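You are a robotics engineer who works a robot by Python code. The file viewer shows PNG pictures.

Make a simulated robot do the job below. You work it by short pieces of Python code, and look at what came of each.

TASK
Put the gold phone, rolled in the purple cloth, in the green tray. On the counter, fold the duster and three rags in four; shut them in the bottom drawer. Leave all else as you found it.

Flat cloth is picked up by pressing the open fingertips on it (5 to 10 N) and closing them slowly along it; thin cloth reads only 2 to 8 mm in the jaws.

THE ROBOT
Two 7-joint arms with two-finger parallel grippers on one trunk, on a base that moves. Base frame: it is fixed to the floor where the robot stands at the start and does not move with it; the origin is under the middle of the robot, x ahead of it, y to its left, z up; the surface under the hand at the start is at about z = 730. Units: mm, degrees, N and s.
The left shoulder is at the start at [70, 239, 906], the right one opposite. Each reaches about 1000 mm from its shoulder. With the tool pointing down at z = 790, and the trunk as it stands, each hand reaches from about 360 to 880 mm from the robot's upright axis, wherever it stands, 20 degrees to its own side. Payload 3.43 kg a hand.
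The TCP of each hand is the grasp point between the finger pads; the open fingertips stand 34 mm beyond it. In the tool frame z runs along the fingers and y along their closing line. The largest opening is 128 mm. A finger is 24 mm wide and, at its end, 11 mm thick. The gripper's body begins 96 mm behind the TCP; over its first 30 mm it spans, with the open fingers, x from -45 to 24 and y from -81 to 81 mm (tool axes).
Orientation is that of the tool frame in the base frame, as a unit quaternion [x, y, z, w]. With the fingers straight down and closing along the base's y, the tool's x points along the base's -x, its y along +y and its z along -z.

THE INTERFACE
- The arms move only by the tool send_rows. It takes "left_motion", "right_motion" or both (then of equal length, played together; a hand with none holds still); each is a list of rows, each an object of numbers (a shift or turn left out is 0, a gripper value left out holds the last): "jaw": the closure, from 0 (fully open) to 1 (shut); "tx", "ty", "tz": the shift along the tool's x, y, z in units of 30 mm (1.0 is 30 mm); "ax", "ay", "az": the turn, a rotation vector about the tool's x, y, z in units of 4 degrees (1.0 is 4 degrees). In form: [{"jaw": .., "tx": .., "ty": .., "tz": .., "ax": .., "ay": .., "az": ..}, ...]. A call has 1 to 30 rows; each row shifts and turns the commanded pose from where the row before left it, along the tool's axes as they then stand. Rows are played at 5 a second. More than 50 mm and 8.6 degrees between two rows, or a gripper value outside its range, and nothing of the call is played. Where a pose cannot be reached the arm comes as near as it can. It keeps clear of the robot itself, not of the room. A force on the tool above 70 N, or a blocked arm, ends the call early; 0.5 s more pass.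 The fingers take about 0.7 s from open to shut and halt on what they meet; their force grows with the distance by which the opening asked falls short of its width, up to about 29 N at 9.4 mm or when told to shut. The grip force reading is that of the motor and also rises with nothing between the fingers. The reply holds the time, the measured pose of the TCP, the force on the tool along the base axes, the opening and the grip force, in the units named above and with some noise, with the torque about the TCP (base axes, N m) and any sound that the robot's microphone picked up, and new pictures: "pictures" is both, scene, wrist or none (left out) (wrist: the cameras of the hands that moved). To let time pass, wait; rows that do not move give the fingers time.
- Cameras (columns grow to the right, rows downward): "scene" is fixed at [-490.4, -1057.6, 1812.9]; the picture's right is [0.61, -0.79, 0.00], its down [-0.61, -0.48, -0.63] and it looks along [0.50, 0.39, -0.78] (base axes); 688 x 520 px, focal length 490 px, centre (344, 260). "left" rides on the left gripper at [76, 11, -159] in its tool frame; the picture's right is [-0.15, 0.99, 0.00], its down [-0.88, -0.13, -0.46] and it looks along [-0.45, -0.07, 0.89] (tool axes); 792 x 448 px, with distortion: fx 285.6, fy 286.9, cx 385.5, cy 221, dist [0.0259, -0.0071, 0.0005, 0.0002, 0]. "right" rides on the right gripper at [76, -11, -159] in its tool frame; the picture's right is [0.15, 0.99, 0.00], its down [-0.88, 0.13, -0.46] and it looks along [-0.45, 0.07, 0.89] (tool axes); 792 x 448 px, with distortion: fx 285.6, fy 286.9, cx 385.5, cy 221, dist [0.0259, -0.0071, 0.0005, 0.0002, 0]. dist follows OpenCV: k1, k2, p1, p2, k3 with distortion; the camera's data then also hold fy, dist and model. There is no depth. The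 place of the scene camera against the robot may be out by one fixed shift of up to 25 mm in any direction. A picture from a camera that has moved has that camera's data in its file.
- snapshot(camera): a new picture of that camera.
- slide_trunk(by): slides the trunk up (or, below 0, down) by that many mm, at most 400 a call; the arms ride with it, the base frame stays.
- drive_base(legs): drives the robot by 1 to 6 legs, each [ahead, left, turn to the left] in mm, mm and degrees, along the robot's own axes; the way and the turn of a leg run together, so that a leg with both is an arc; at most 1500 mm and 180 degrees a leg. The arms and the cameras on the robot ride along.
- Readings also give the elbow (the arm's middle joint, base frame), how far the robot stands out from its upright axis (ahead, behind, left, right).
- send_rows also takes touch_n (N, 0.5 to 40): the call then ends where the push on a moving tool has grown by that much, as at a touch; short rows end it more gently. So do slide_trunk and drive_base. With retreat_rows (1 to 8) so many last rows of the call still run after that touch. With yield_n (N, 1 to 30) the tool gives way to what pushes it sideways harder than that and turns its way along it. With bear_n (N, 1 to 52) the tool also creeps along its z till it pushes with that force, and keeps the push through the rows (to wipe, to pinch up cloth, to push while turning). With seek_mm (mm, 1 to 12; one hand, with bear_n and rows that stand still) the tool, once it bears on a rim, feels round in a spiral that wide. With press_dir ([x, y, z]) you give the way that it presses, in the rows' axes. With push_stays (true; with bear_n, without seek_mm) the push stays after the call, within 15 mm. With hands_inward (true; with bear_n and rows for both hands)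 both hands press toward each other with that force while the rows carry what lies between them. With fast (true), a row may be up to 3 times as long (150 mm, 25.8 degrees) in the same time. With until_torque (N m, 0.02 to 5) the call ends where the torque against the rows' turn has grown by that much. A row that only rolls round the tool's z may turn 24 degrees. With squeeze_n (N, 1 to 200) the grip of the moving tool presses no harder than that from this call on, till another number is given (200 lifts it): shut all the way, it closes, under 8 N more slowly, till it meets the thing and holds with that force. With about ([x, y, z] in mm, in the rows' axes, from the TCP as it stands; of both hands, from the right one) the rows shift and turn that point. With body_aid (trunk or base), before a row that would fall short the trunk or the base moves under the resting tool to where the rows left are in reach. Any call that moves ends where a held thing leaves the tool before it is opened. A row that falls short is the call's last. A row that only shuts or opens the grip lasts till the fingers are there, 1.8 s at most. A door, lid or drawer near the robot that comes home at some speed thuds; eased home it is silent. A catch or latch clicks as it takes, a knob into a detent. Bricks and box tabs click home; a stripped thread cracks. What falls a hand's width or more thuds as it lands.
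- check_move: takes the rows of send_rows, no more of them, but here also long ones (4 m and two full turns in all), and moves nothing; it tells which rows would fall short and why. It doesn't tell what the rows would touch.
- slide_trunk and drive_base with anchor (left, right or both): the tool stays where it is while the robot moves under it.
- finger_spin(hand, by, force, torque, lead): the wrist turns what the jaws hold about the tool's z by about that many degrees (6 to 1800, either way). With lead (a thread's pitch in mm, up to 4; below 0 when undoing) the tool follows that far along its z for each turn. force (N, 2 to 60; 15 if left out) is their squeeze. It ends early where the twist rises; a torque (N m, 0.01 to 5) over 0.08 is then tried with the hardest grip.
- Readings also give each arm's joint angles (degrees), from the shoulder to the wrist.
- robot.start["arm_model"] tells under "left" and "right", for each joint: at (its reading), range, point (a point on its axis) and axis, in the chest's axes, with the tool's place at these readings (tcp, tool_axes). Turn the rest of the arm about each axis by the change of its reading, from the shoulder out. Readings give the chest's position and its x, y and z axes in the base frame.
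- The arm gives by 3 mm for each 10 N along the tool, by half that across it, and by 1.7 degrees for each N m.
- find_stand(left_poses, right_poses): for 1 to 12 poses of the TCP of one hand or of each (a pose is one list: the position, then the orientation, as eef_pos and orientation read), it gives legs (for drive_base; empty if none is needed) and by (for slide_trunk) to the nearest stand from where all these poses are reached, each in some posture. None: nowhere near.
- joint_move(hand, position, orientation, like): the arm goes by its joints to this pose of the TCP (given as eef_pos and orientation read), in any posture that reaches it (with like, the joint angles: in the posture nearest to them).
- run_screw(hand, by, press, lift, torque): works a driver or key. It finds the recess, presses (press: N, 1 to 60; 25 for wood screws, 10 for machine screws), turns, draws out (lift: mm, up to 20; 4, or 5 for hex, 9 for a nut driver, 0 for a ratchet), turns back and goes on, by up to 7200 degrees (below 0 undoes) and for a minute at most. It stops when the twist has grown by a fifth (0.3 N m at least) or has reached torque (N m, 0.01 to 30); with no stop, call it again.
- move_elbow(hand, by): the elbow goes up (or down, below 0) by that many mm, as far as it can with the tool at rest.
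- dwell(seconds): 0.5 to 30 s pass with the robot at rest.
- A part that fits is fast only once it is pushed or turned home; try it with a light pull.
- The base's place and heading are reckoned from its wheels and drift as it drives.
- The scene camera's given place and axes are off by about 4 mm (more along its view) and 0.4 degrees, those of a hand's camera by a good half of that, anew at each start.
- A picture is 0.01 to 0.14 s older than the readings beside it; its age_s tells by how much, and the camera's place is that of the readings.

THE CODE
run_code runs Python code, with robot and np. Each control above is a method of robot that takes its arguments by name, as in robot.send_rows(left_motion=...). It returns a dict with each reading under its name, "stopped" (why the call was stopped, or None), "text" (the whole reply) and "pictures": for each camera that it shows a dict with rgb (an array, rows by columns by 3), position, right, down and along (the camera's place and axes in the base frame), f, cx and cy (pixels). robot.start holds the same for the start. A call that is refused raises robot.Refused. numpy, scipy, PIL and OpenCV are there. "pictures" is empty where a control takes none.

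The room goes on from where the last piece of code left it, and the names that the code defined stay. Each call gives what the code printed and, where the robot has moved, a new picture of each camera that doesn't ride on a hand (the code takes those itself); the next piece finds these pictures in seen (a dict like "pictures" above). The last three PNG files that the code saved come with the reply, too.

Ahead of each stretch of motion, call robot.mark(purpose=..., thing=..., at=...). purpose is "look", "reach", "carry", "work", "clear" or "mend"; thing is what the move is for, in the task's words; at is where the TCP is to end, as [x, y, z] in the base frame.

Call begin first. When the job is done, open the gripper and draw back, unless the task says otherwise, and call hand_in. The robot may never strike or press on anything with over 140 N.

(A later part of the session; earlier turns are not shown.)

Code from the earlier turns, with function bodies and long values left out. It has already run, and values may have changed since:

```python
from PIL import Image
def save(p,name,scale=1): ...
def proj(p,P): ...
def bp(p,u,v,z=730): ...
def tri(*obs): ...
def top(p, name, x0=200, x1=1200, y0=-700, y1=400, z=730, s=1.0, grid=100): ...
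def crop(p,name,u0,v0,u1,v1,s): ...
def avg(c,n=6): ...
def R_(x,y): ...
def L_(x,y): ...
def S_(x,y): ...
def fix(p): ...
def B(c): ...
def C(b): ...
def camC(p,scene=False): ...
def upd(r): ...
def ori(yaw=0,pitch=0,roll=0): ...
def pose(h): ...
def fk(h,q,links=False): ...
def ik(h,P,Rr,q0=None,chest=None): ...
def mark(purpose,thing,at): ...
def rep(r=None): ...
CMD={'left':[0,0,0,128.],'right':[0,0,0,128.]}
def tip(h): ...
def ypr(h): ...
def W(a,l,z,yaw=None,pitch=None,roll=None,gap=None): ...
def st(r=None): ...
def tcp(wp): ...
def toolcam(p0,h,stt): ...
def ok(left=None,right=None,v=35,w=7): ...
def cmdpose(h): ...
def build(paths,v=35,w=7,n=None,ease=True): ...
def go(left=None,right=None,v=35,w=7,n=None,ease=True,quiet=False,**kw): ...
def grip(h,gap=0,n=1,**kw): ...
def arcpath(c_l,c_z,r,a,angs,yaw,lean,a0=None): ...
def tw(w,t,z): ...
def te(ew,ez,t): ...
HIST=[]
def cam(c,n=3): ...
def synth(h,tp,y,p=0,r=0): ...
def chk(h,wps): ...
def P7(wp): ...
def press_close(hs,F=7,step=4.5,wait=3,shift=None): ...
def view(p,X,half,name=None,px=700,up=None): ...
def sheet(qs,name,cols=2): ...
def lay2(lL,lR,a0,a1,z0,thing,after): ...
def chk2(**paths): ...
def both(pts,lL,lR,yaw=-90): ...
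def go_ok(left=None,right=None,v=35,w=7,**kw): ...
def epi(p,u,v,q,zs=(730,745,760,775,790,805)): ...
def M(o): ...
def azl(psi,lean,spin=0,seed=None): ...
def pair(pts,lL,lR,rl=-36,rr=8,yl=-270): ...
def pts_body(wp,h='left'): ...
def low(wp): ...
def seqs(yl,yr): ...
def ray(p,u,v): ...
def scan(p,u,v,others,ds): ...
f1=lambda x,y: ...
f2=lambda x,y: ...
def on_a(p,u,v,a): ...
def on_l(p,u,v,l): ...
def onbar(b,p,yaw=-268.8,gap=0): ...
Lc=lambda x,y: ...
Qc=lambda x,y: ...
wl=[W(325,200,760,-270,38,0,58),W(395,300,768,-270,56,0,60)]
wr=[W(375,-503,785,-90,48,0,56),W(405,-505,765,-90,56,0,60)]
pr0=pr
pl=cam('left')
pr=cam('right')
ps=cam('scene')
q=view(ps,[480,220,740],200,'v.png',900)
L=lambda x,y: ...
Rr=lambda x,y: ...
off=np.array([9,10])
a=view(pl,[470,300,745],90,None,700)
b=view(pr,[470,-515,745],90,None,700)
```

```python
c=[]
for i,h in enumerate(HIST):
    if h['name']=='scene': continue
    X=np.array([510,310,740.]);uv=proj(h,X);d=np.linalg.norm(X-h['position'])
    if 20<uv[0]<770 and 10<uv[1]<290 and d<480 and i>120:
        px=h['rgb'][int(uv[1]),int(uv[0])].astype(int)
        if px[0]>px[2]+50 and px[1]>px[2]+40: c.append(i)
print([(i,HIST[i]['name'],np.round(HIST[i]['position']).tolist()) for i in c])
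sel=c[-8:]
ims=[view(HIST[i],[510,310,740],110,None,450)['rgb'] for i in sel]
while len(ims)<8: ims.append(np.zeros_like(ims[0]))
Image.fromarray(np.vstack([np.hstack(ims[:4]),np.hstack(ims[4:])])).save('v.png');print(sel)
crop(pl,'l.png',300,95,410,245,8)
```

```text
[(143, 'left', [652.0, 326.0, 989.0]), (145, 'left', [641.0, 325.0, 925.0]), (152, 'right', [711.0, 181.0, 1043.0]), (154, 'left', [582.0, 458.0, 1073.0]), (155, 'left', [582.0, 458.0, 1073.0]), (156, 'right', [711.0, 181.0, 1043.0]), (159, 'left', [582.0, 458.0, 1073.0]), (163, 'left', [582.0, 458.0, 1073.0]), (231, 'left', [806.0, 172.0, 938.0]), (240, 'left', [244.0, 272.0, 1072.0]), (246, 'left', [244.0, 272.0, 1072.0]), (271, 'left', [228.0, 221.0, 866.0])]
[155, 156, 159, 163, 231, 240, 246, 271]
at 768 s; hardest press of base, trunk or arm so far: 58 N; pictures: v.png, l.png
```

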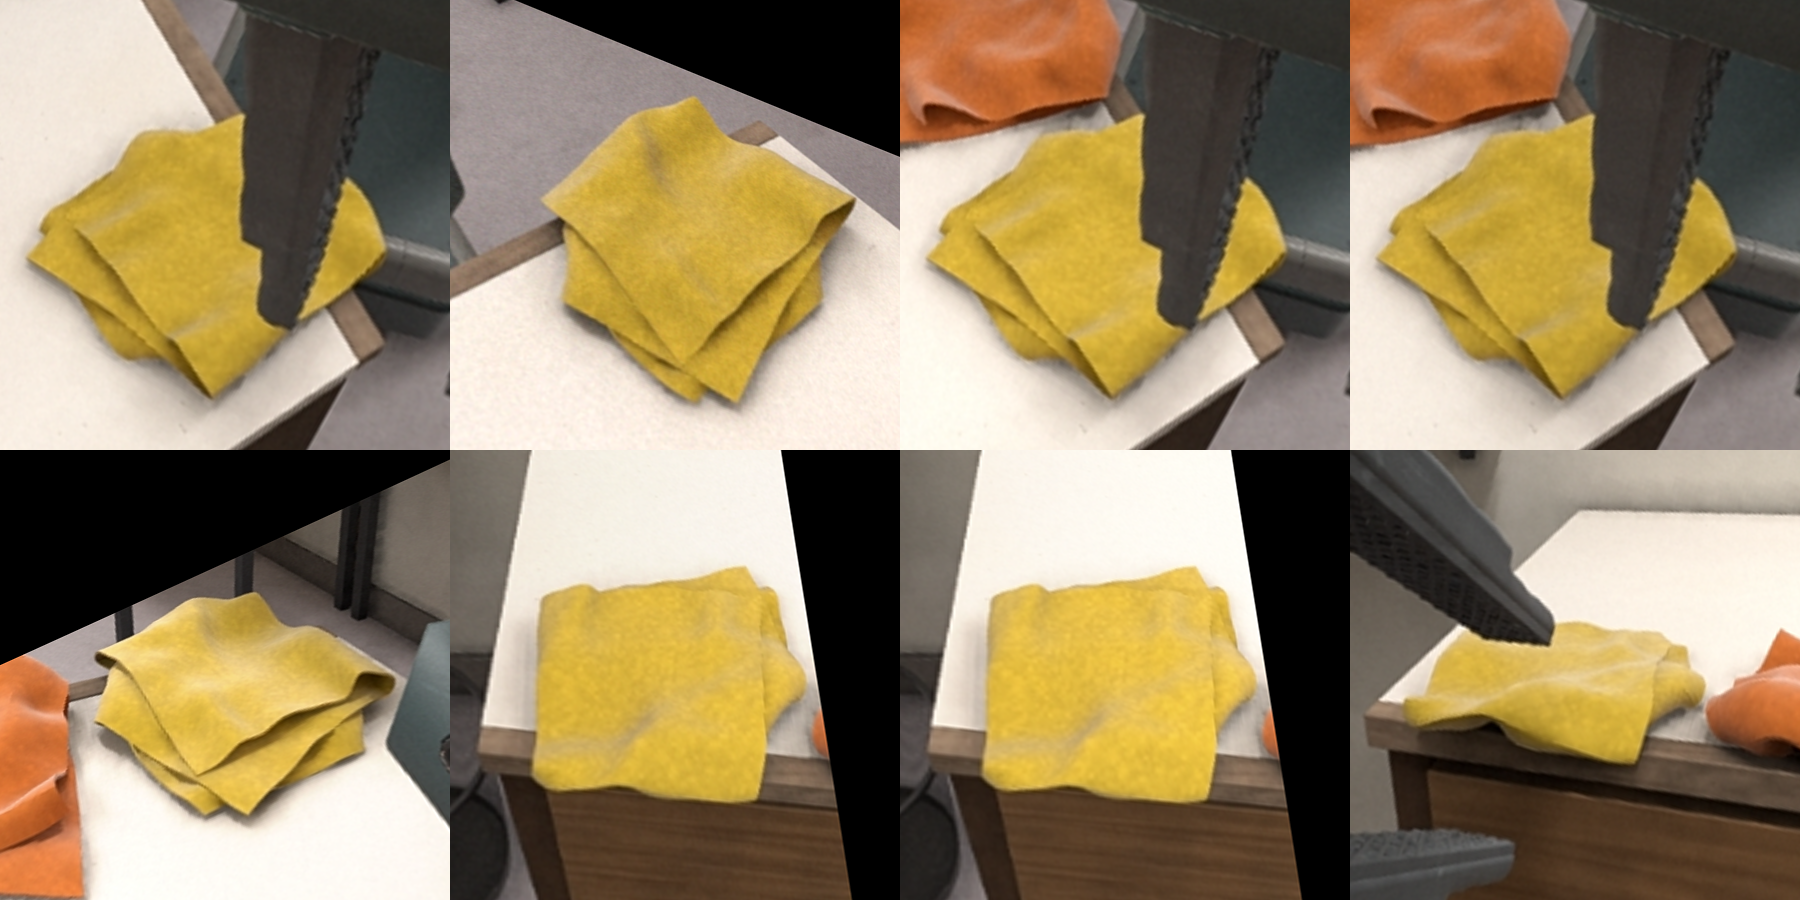

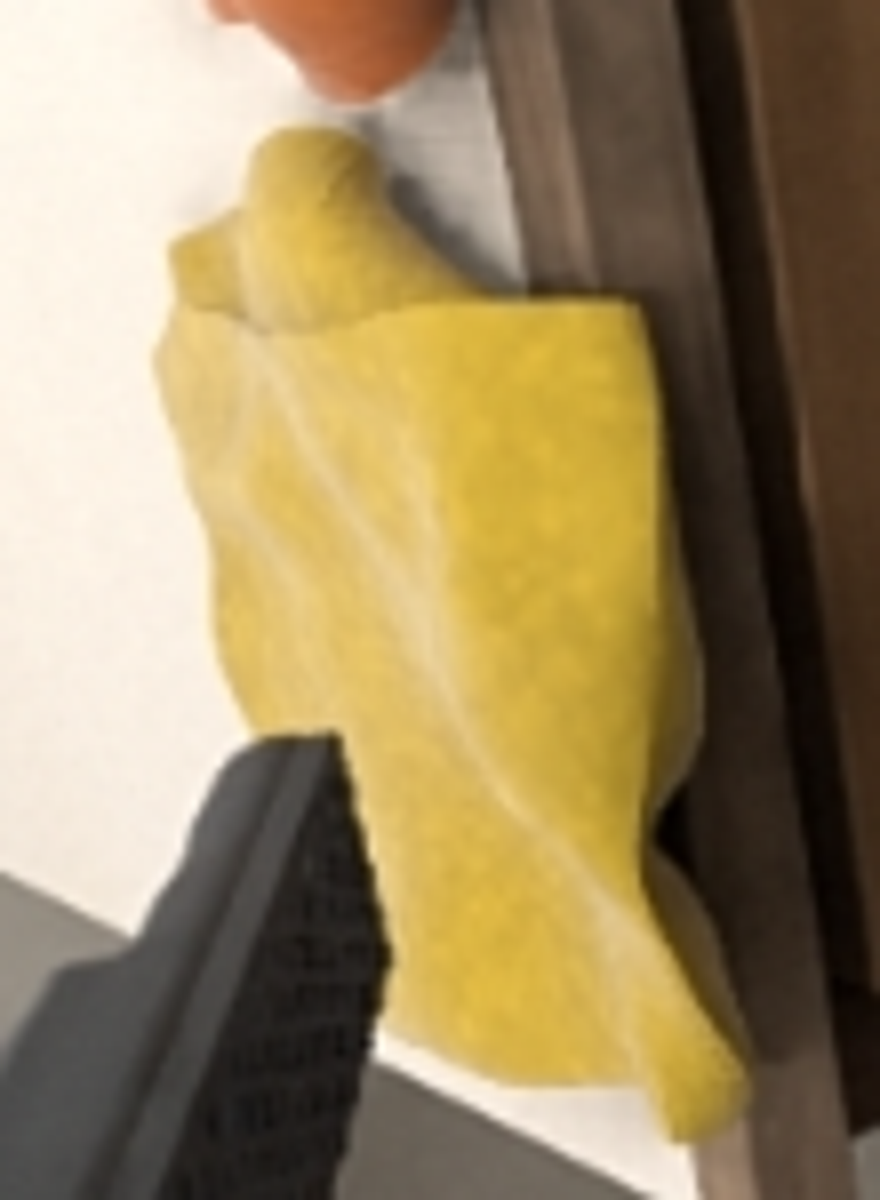

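```python
ims=[top(HIST[i],None,410,610,210,410,z,3,25) for i,z in((240,730),(271,730),(155,730))]
ims2=[top(HIST[i],None,410,610,-620,-420,z,3,25) for i,z in((258,730),(266,730),(272,730))]
Image.fromarray(np.vstack([np.hstack(ims),np.hstack(ims2)])).save('v.png')
```

```text
at 768 s; hardest press of base, trunk or arm so far: 58 N; pictures: v.png
```

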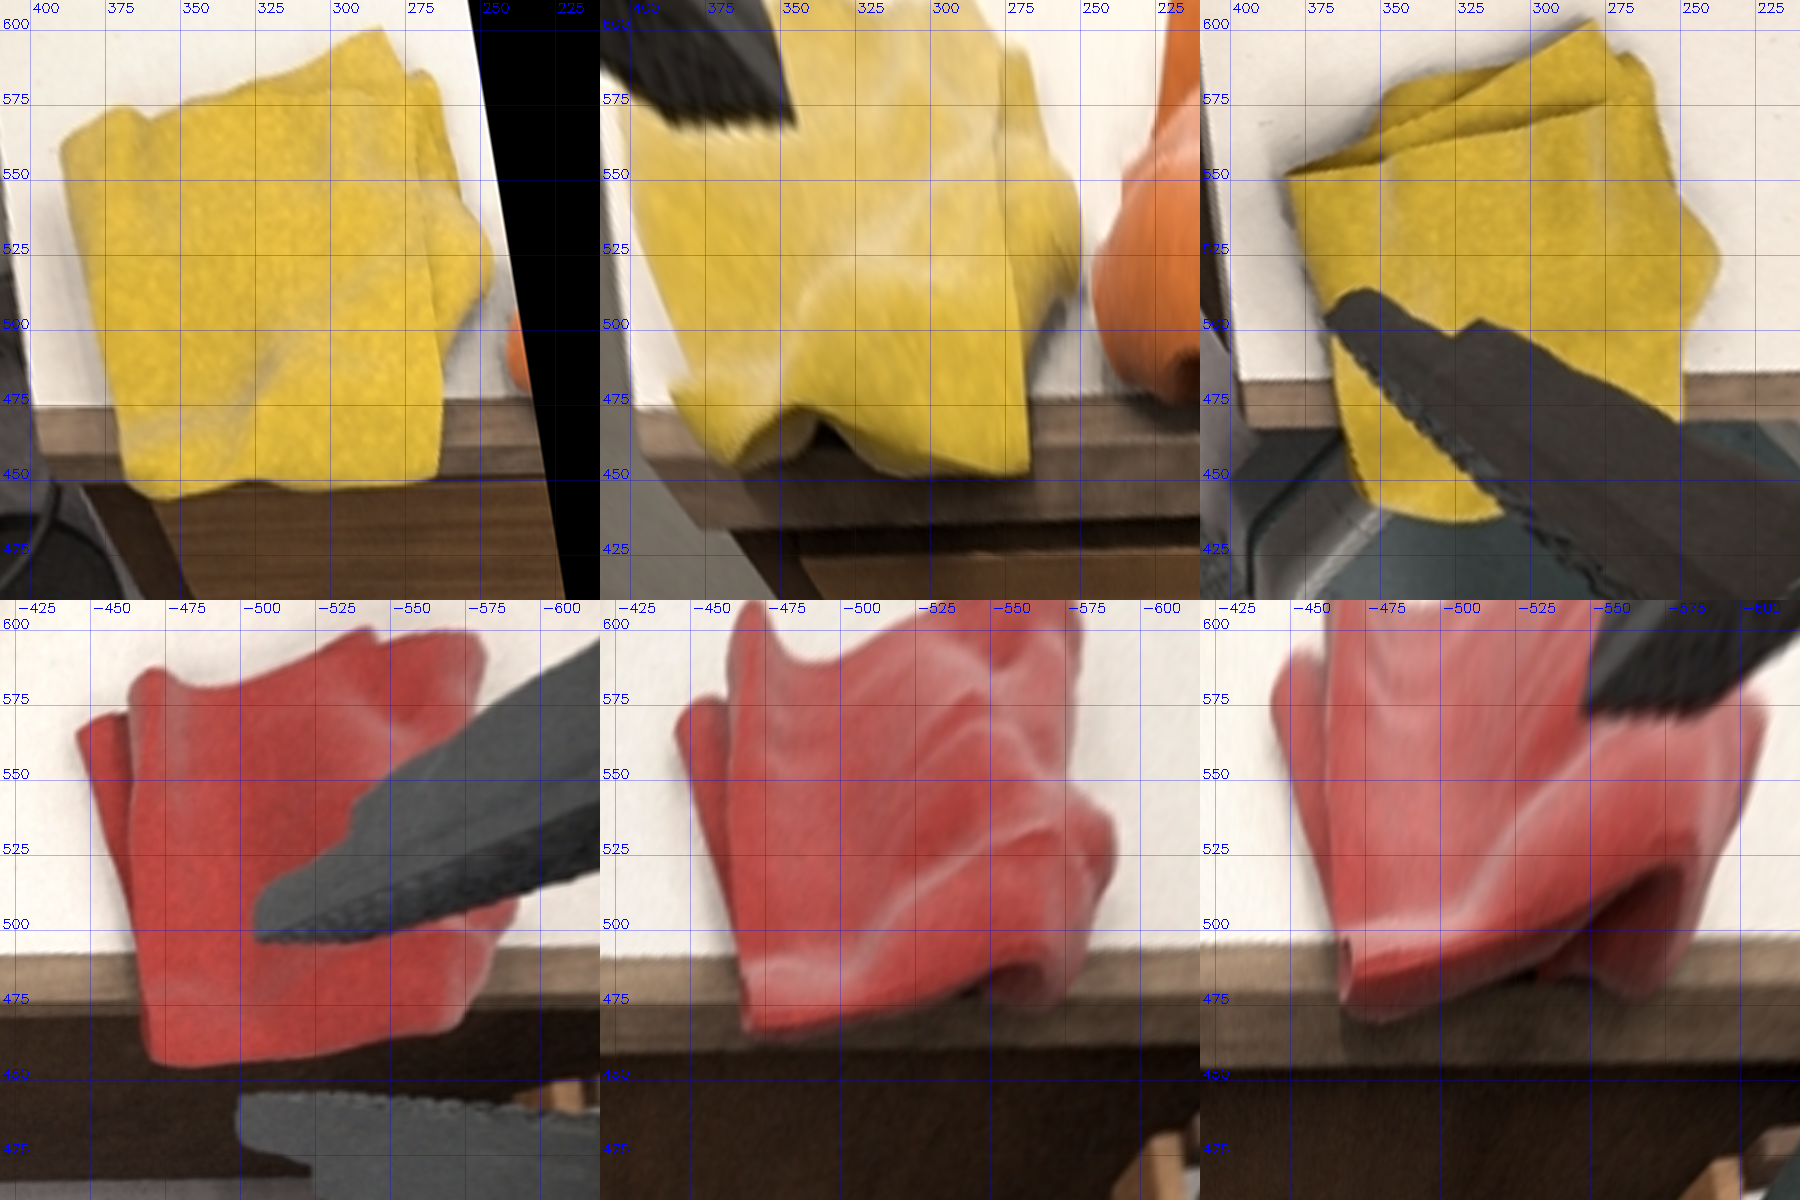

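```python
mark('reach','yellow duster and red rag',(434,338,757))
wl=[W(420,328,745,-270,56,0,58),W(443,337,739,-269,56,0,54),W(461,338,738.5,-268.5,56,0,52)]
wr=[W(435,-499,745,-90,56,0,58),W(461,-497,739,-89,56,0,56),W(480,-497,738.5,-88.5,56,0,54)]
r=go_ok(left=wl,right=wr,v=14,w=5)
pl=cam('left');pr=cam('right')
a=crop(pl,None,290,100,490,300,4);b=crop(pr,None,290,100,490,300,4)
Image.fromarray(np.hstack([np.array(a),np.array(b)])).save('v.png')
```

```text
['hardest press of base, trunk or arm so far: 58 N', 'stops so far: 1']
left tip [461.2 338.  738.9] ypr [-268.7   55.8   -0.4] F [ 0.7 -0.   0.7] gap 50.8 gf 0.2 q [101, 64, -106, 126, -146, 61, -8] el [ 44. 615. 940.]
right tip [ 479.1 -497.4  739.1] ypr [-88.7  56.1  -0.3] F [-2.  -2.3  1.9] gap 54.3 gf 0.1 q [104, 79, -109, 112, -133, 41, -37] el [ -47. -651.  926.]
at 771 s; hardest press of base, trunk or arm so far: 58 N; pictures: scene, v.png
```

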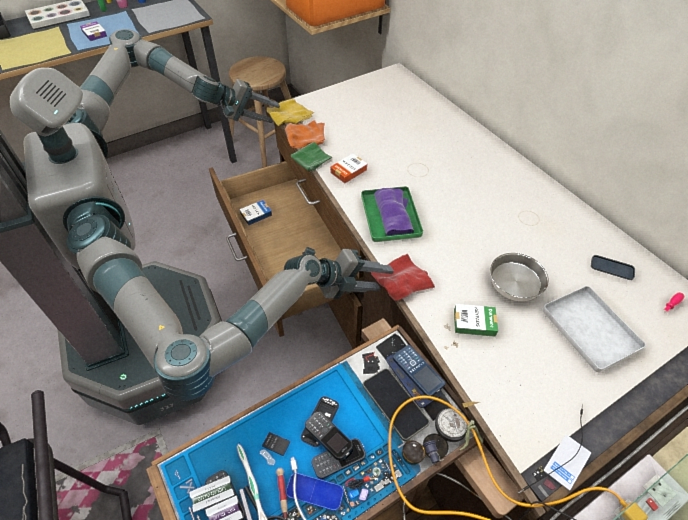

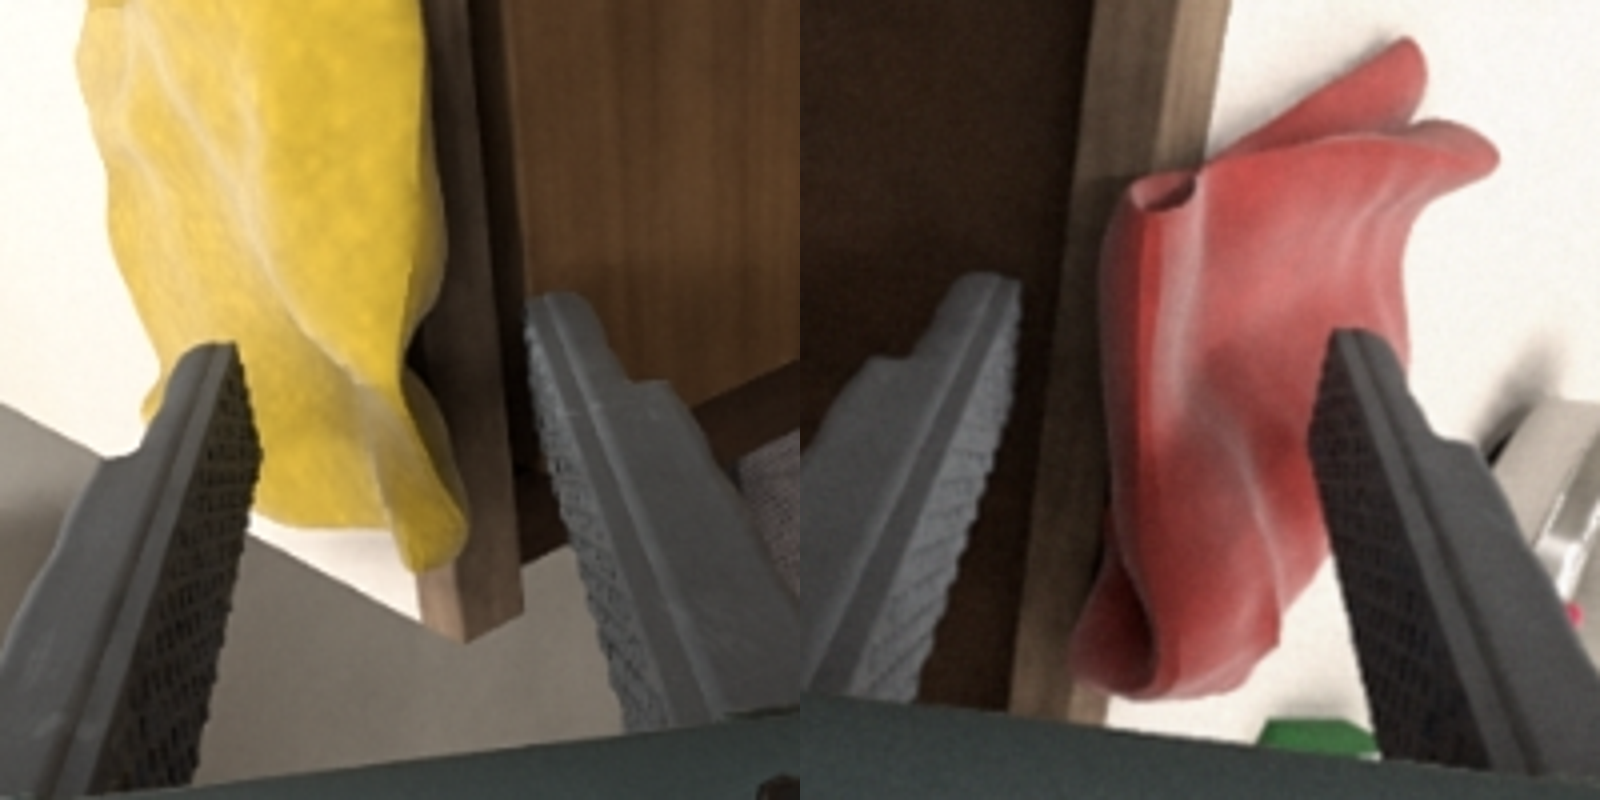

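```python
Lc=lambda x,y:(pl,290+x/4-.5,100+y/4-.5);Rc=lambda x,y:(pr,290+(x-800)/4-.5,100+y/4-.5)
print(tri(Lc(467,644),(HIST[271],634/1.6-.3,401/1.6-.3)),tri(Lc(523,611),(HIST[271],650/1.6-.3,391/1.6-.3)))
print(bp(*Lc(467,644)),bp(*Lc(432,30)))
print(bp(*Rc(1166,50)),bp(*Rc(1078,710)),bp(*Rc(1222,50)))
print(tri(Rc(1135,190),(HIST[272],638/1.6-.3,197/1.6-.3)))
```

```text
(array([457.1, 395.1, 729.8]), [0.6488471976317413, 0.5027556591093849]) (array([452.7, 390.3, 718.3]), [0.5442388203801034, 0.42450894262550853])
[457.3 395.6 730. ] [449.2 277.8 730. ]
[ 479.  -446.5  730. ] [ 485.8 -585.9  730. ] [ 496.3 -446.5  730. ]
(array([ 472.4, -467.9,  732.7]), [0.12443434995994346, 0.1123878925437444])
at 771 s; hardest press of base, trunk or arm so far: 58 N; pictures: none, as the robot has not moved
```

```python
wl=[W(462,338,738.8,-268.5,56,0,26),W(462.5,338,738.8,-268.5,56,0,0)]
wr=[W(482,-497,738.8,-88.5,56,0,27),W(483,-497,738.8,-88.5,56,0,0)]
r=go(left=wl,right=wr,n=6,quiet=True)
r=grip(['left','right'],0,1)
st()
pl=cam('left');pr=cam('right')
a=crop(pl,None,290,100,490,300,4);b=crop(pr,None,290,100,490,300,4)
Image.fromarray(np.hstack([np.array(a),np.array(b)])).save('v.png')
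```

```text
['hardest press of base, trunk or arm so far: 58 N', 'stops so far: 1']
left gap 3.4 gf 28.7 None
right gap 3.5 gf 27.9 None
left tip [462.3 337.9 740.6] ypr [-268.7   56.6    0.2] F [ 0.8 -0.   3.2] gap 3.4 gf 28.7 q [100, 64, -106, 126, -147, 61, -8] el [ 45. 614. 939.]
right tip [ 482.2 -497.3  740.2] ypr [-88.5  56.3  -0.2] F [-2.1 -2.1  2.5] gap 3.5 gf 27.9 q [104, 79, -109, 111, -133, 41, -37] el [ -45. -650.  926.]
at 773 s; hardest press of base, trunk or arm so far: 58 N; pictures: scene, v.png
```

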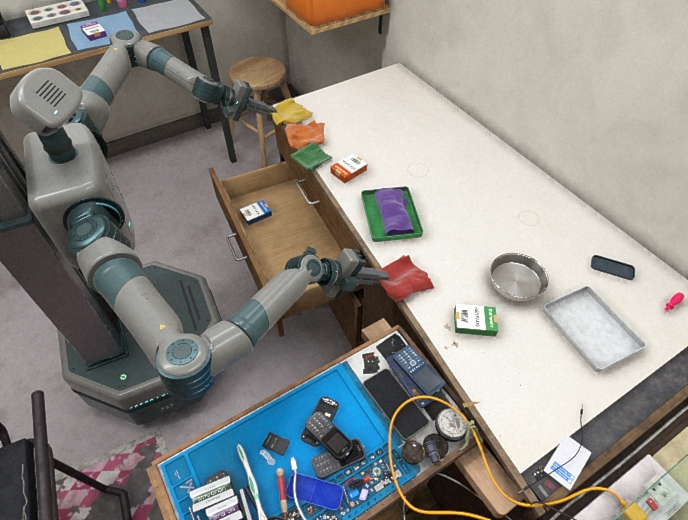

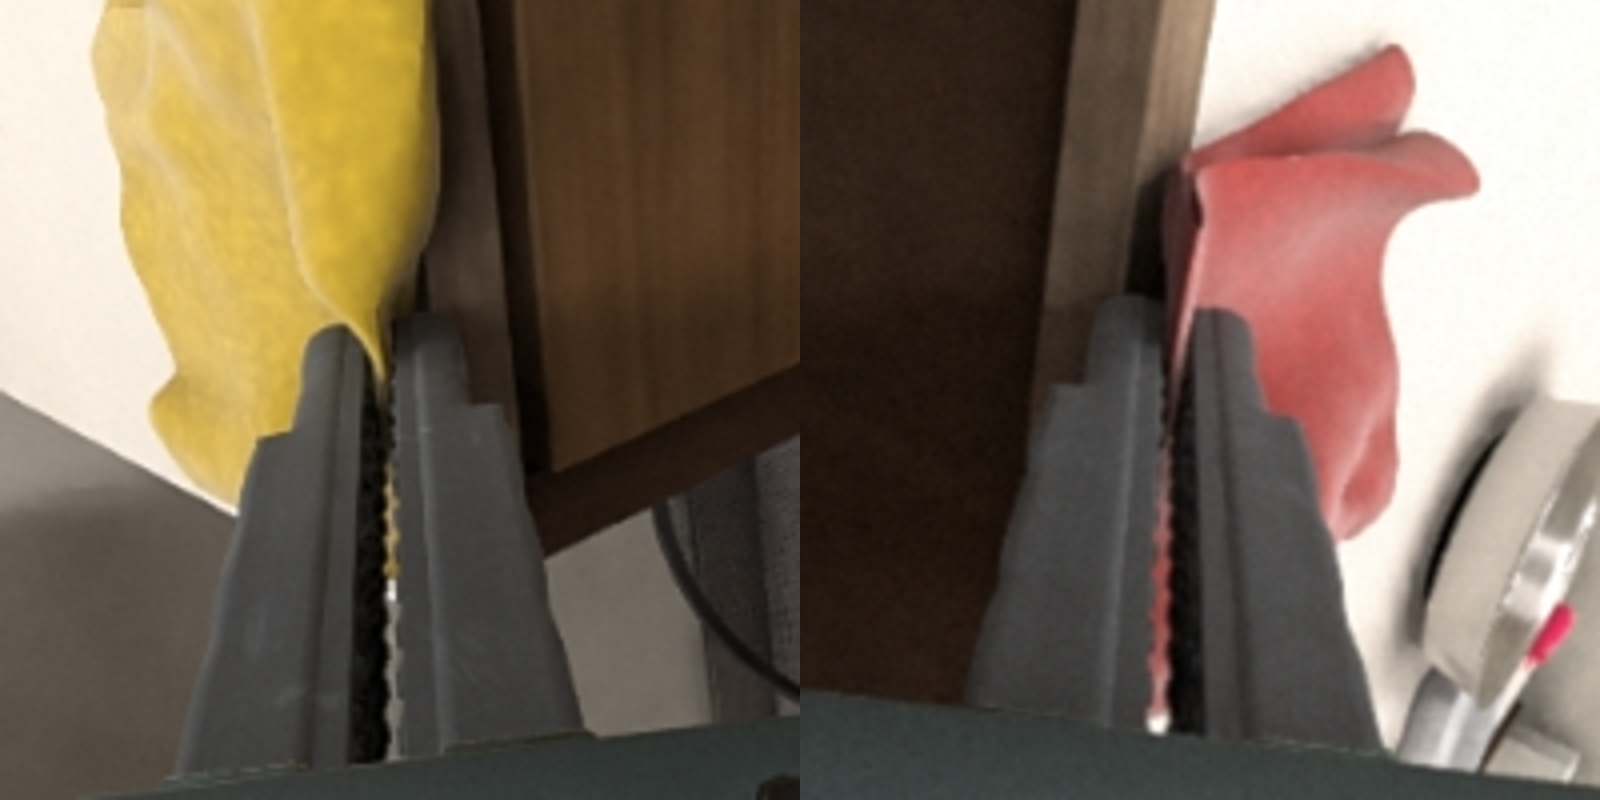

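```python
CMD['left']=[-268.7,56.4,0,0];CMD['right']=[-88.5,56.2,0,0]
wl=[W(448,340,785,-269,43,3),W(415,340,845,-270,24,9),W(358,318,868,-274,8,14)]
wl2=[W(335,190,800,-305,13,9),W(328,0,705,-340,15,0),W(328,-150,645,-360,15,-6),W(328,-215,625,-360,15,-8)]
print(chk2(left=wl+wl2+[W(325,-100,540,-360,10,-25),W(322,65,445,-360,5,-38)]))
mark('carry','yellow duster',(319,86,472))
r=go_ok(left=wl,v=20,w=6)
pl=cam('left');ps=cam('scene')
a=crop(pl,None,240,90,540,330,3.33);q=view(ps,[370,300,790],150,None,799)
Image.fromarray(np.hstack([np.array(a),q['rgb']])).save('v.png')
```

```text
every row is in reach
['hardest press of base, trunk or arm so far: 58 N', 'stops so far: 1']
left tip [358.9 318.1 867.9] ypr [-274.1    7.6   13.9] F [ 0.2  0.2 -1.1] gap 3.2 gf 28.8 q [125, 43, -105, 102, -78, 101, -41] el [ 107.  515. 1091.]
right tip [ 482.3 -497.3  739.9] ypr [-88.5  56.3  -0.2] F [-1.9 -2.5  2.2] gap 3.5 gf 27.3 q [107, 78, -112, 111, -133, 41, -36] el [ -45. -650.  929.]
at 778 s; hardest press of base, trunk or arm so far: 58 N; pictures: scene, v.png
```

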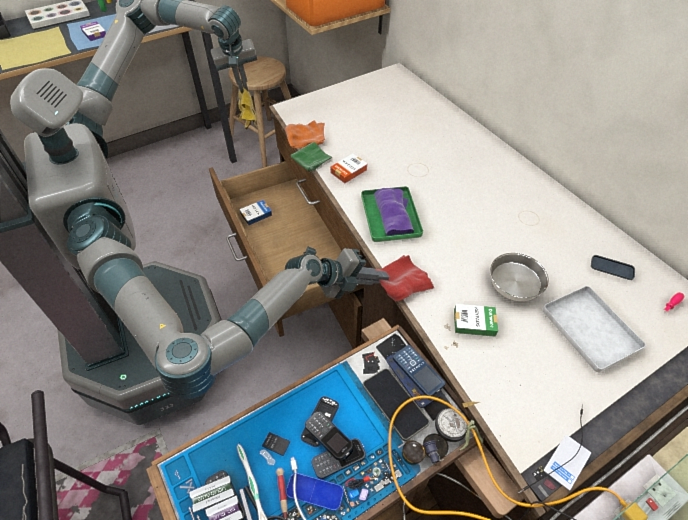

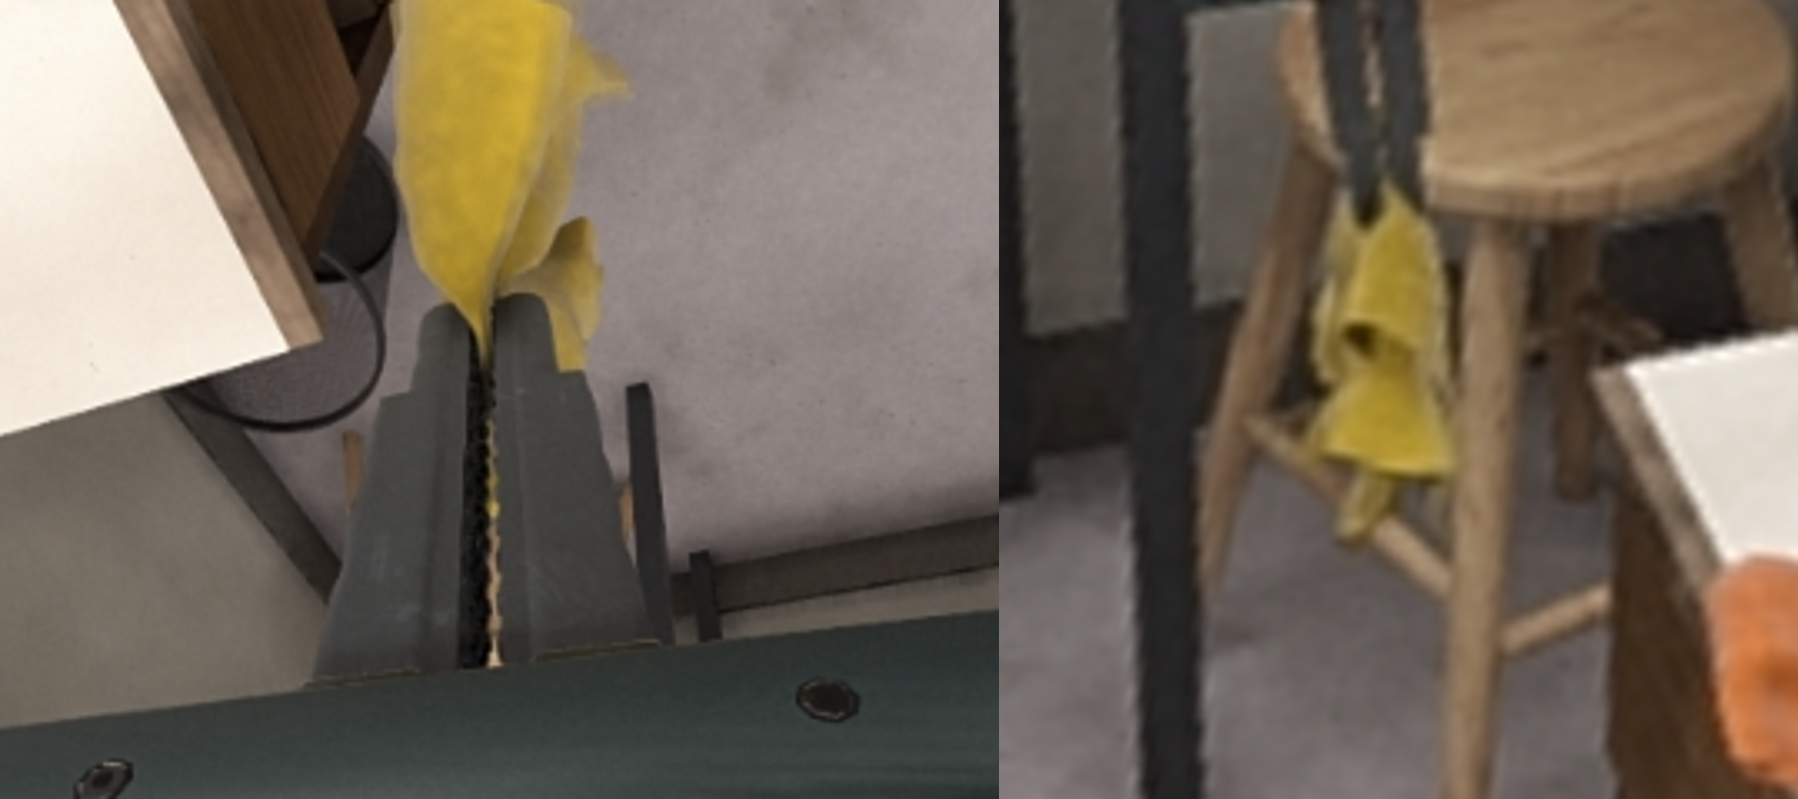

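```python
r=go_ok(left=wl2,v=32,w=6)
pl=cam('left');ps=cam('scene')
save(pl,'l.png',1.6);q=view(ps,[310,-215,560],170,'v.png',800)
```

```text
['hardest press of base, trunk or arm so far: 58 N', 'stops so far: 1']
left tip [ 329.  -215.5  626.3] ypr [-359.9   15.1   -8. ] F [ 0.9  0.1 -0.4] gap 3.2 gf 29.2 q [98, -8, -102, 89, -99, 71, -80] el [250. 154. 956.]
right tip [ 482.4 -497.4  739.9] ypr [-88.5  56.4  -0.3] F [-1.8 -2.5  2.5] gap 3.5 gf 27.7 q [107, 78, -112, 112, -133, 41, -36] el [ -44. -649.  929.]
at 784 s; hardest press of base, trunk or arm so far: 58 N; pictures: scene, l.png, v.png
```

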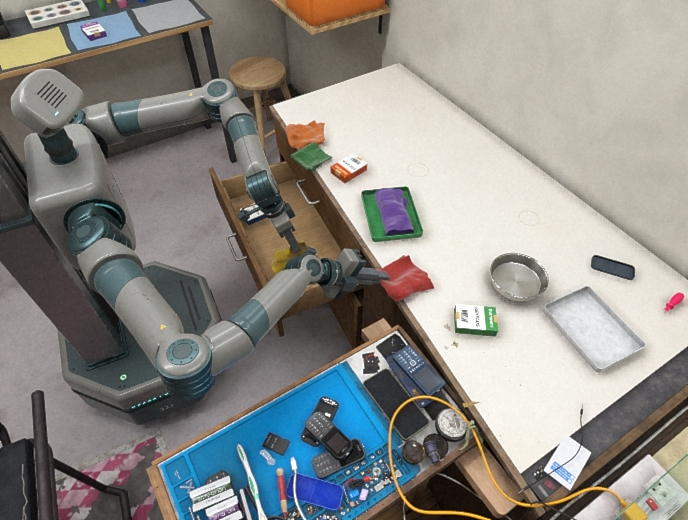

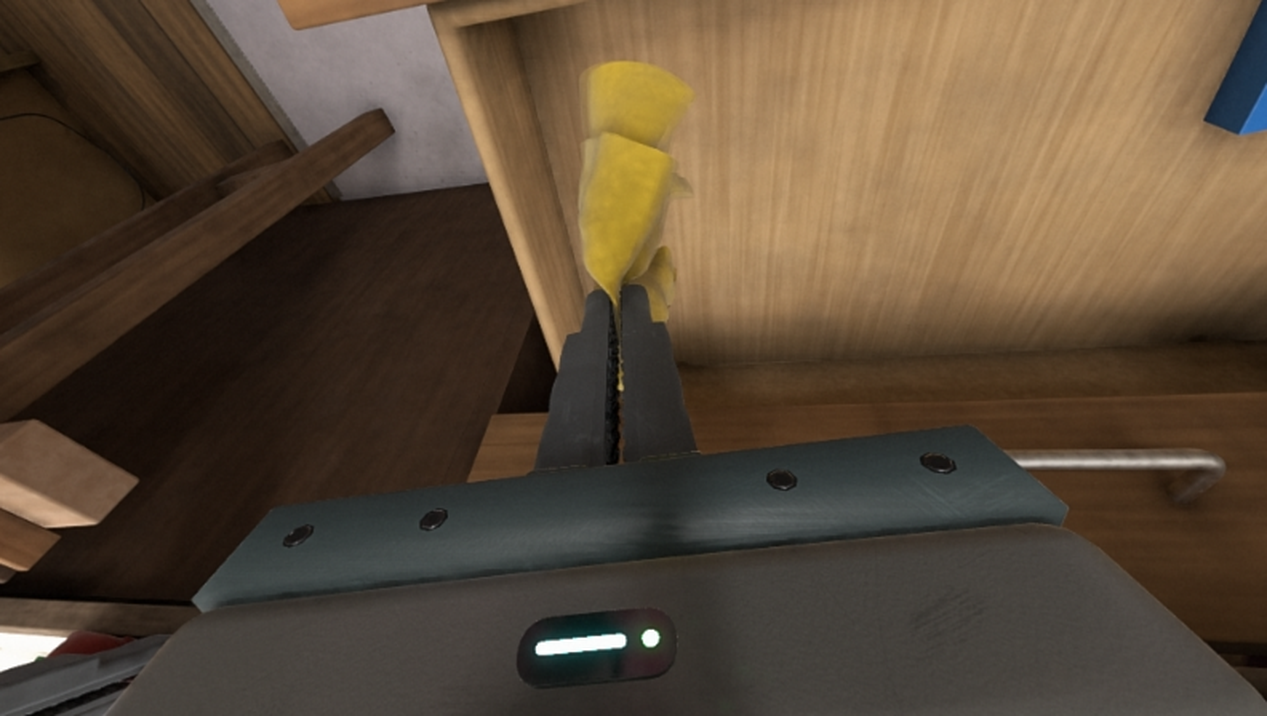

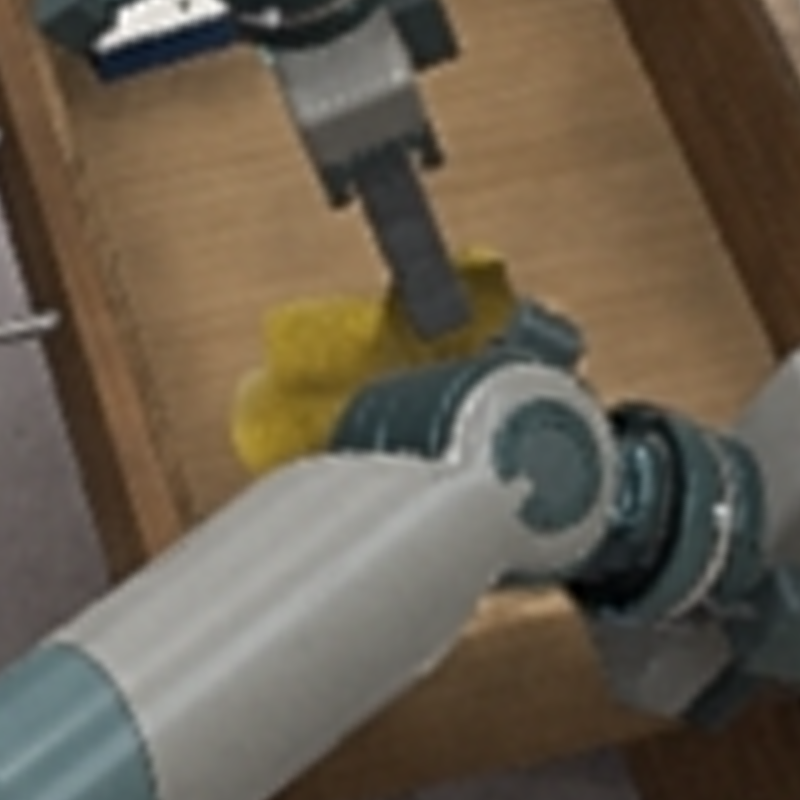

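```python
print(tri((pl,1205/1.6,122/1.6),(HIST[268],330+440/6-.5,130+216/6-.5)))
print(tri((pl,1242/1.6,133/1.6),(HIST[268],330+412/6-.5,130+248/6-.5)))
print('corner floor',bp(pl,517/1.6,18/1.6,434),'wall top',bp(pl,460/1.6,28/1.6,535))
mark('carry','yellow duster',(319,84,475))
wl=[W(328,-232,602,-360,14,-13),W(328,-195,577,-360,13,-19),W(327,-120,542,-360,11,-27),W(325,-45,505,-360,8,-35)]
r=go_ok(left=wl,v=20,w=5)
pl=cam('left');ps=cam('scene')
save(pl,'l.png',1.6);q=view(ps,[300,-90,470],170,'v.png',800)
```

```text
(array([347.4, 143.3, 433.2]), [1.2536499600222206, 0.5556929633630259])
(array([347.5, 144.5, 458.1]), [0.4382427698254726, 0.22002691661981155])
corner floor [ 236.2 -288.4  434. ] wall top [ 227.5 -286.6  535. ]
['hardest press of base, trunk or arm so far: 58 N', 'stops so far: 1']
left tip [324.4 -45.7 504.3] ypr [-360.    8.  -35.] F [ 0.8 -1.7  0.6] gap 3.2 gf 29.1 q [81, 28, -107, 109, -112, 37, -90] el [216. 421. 835.]
right tip [ 482.3 -497.5  739.8] ypr [-88.5  56.3  -0.2] F [-1.4 -2.1  2.6] gap 3.5 gf 28.1 q [107, 78, -112, 111, -133, 41, -36] el [ -45. -650.  928.]
at 787 s; hardest press of base, trunk or arm so far: 58 N; pictures: scene, l.png, v.png
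```

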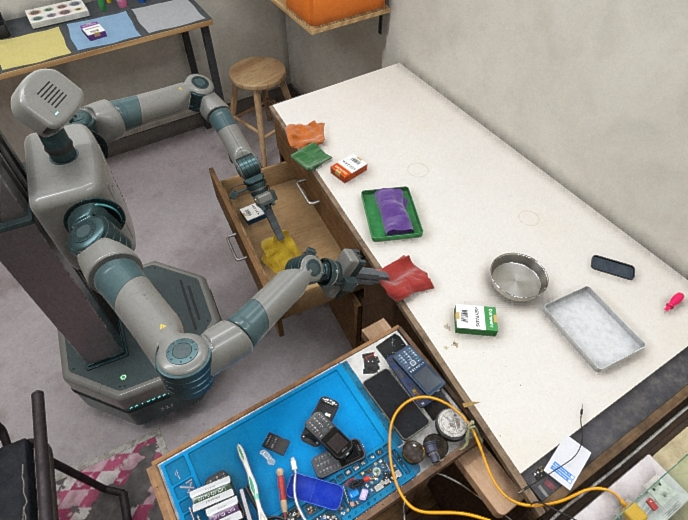

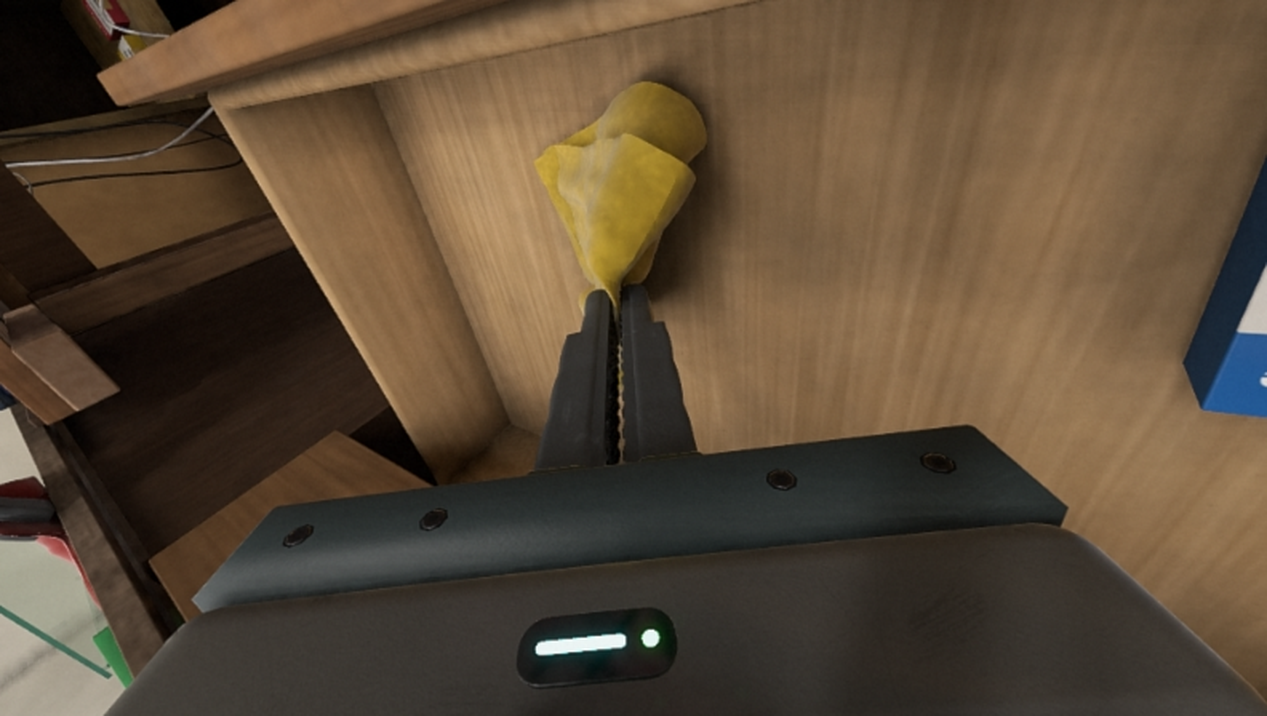

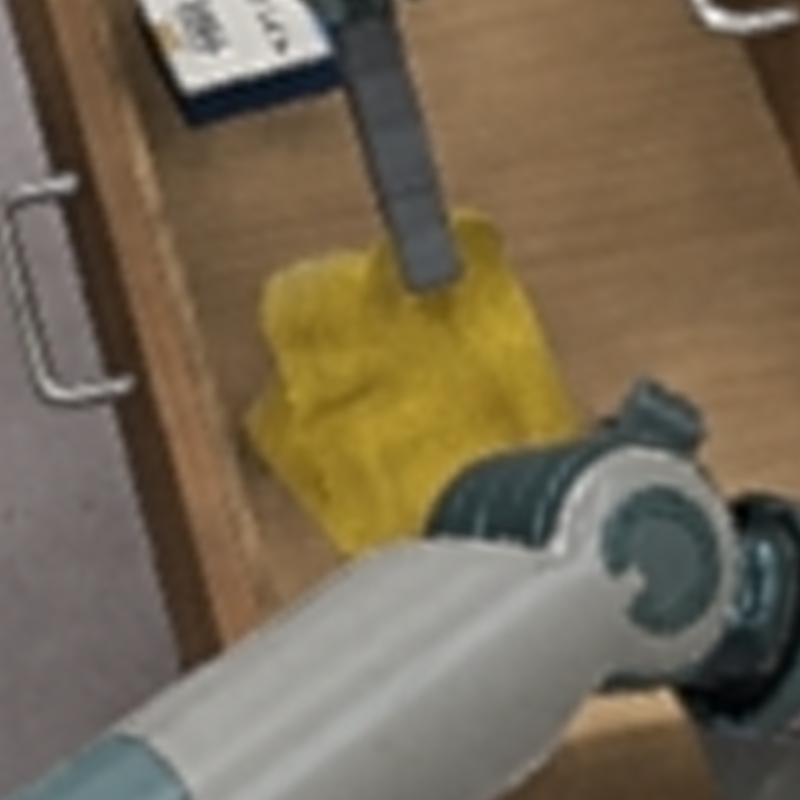

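```python
wl=[W(323,8,474,-360,5,-39),W(321,44,455,-360,3,-42),W(320,66,448.5,-360,2,-43)]
r=go_ok(left=wl,v=14,w=5,quiet=True)
print(tip('left'),r['left_contact_force'])
mark('clear','yellow duster',(320,110,620))
CMD['left'][3]=3.2
grip('left',17,2)
wl=[W(320,78,456,-360,2,-38,19),W(320,91,468,-360,2,-31,20),W(320,100,490,-360,2,-22,24),W(320,105,545,-358,4,-14,30),W(322,110,600,-350,8,-8,36)]
r=go_ok(left=wl,v=17,w=5)
pl=cam('left');ps=cam('scene')
save(pl,'l.png',1.6);q=view(ps,[300,0,450],170,'v.png',800)
top(pl,'t.png',200,400,-120,130,440,3.5,50)
```

```text
['hardest press of base, trunk or arm so far: 58 N', 'stops so far: 1']
[319.5  66.  448.5] [0.1, -2.2, 0.6]
left gap 16.6 gf 0.1 None
['hardest press of base, trunk or arm so far: 58 N', 'stops so far: 1']
left tip [321.6 110.3 599.7] ypr [-350.1    8.    -7.9] F [ 0.8 -1.3 -0.3] gap 36.7 gf 0.1 q [105, 33, -116, 117, -95, 60, -86] el [197. 453. 987.]
right tip [ 482.4 -497.4  739.9] ypr [-88.5  56.4  -0.3] F [-1.9 -2.5  2.5] gap 3.5 gf 27.6 q [107, 78, -112, 111, -132, 41, -36] el [ -45. -650.  927.]
at 794 s; hardest press of base, trunk or arm so far: 58 N; pictures: scene, l.png, v.png, t.png
```

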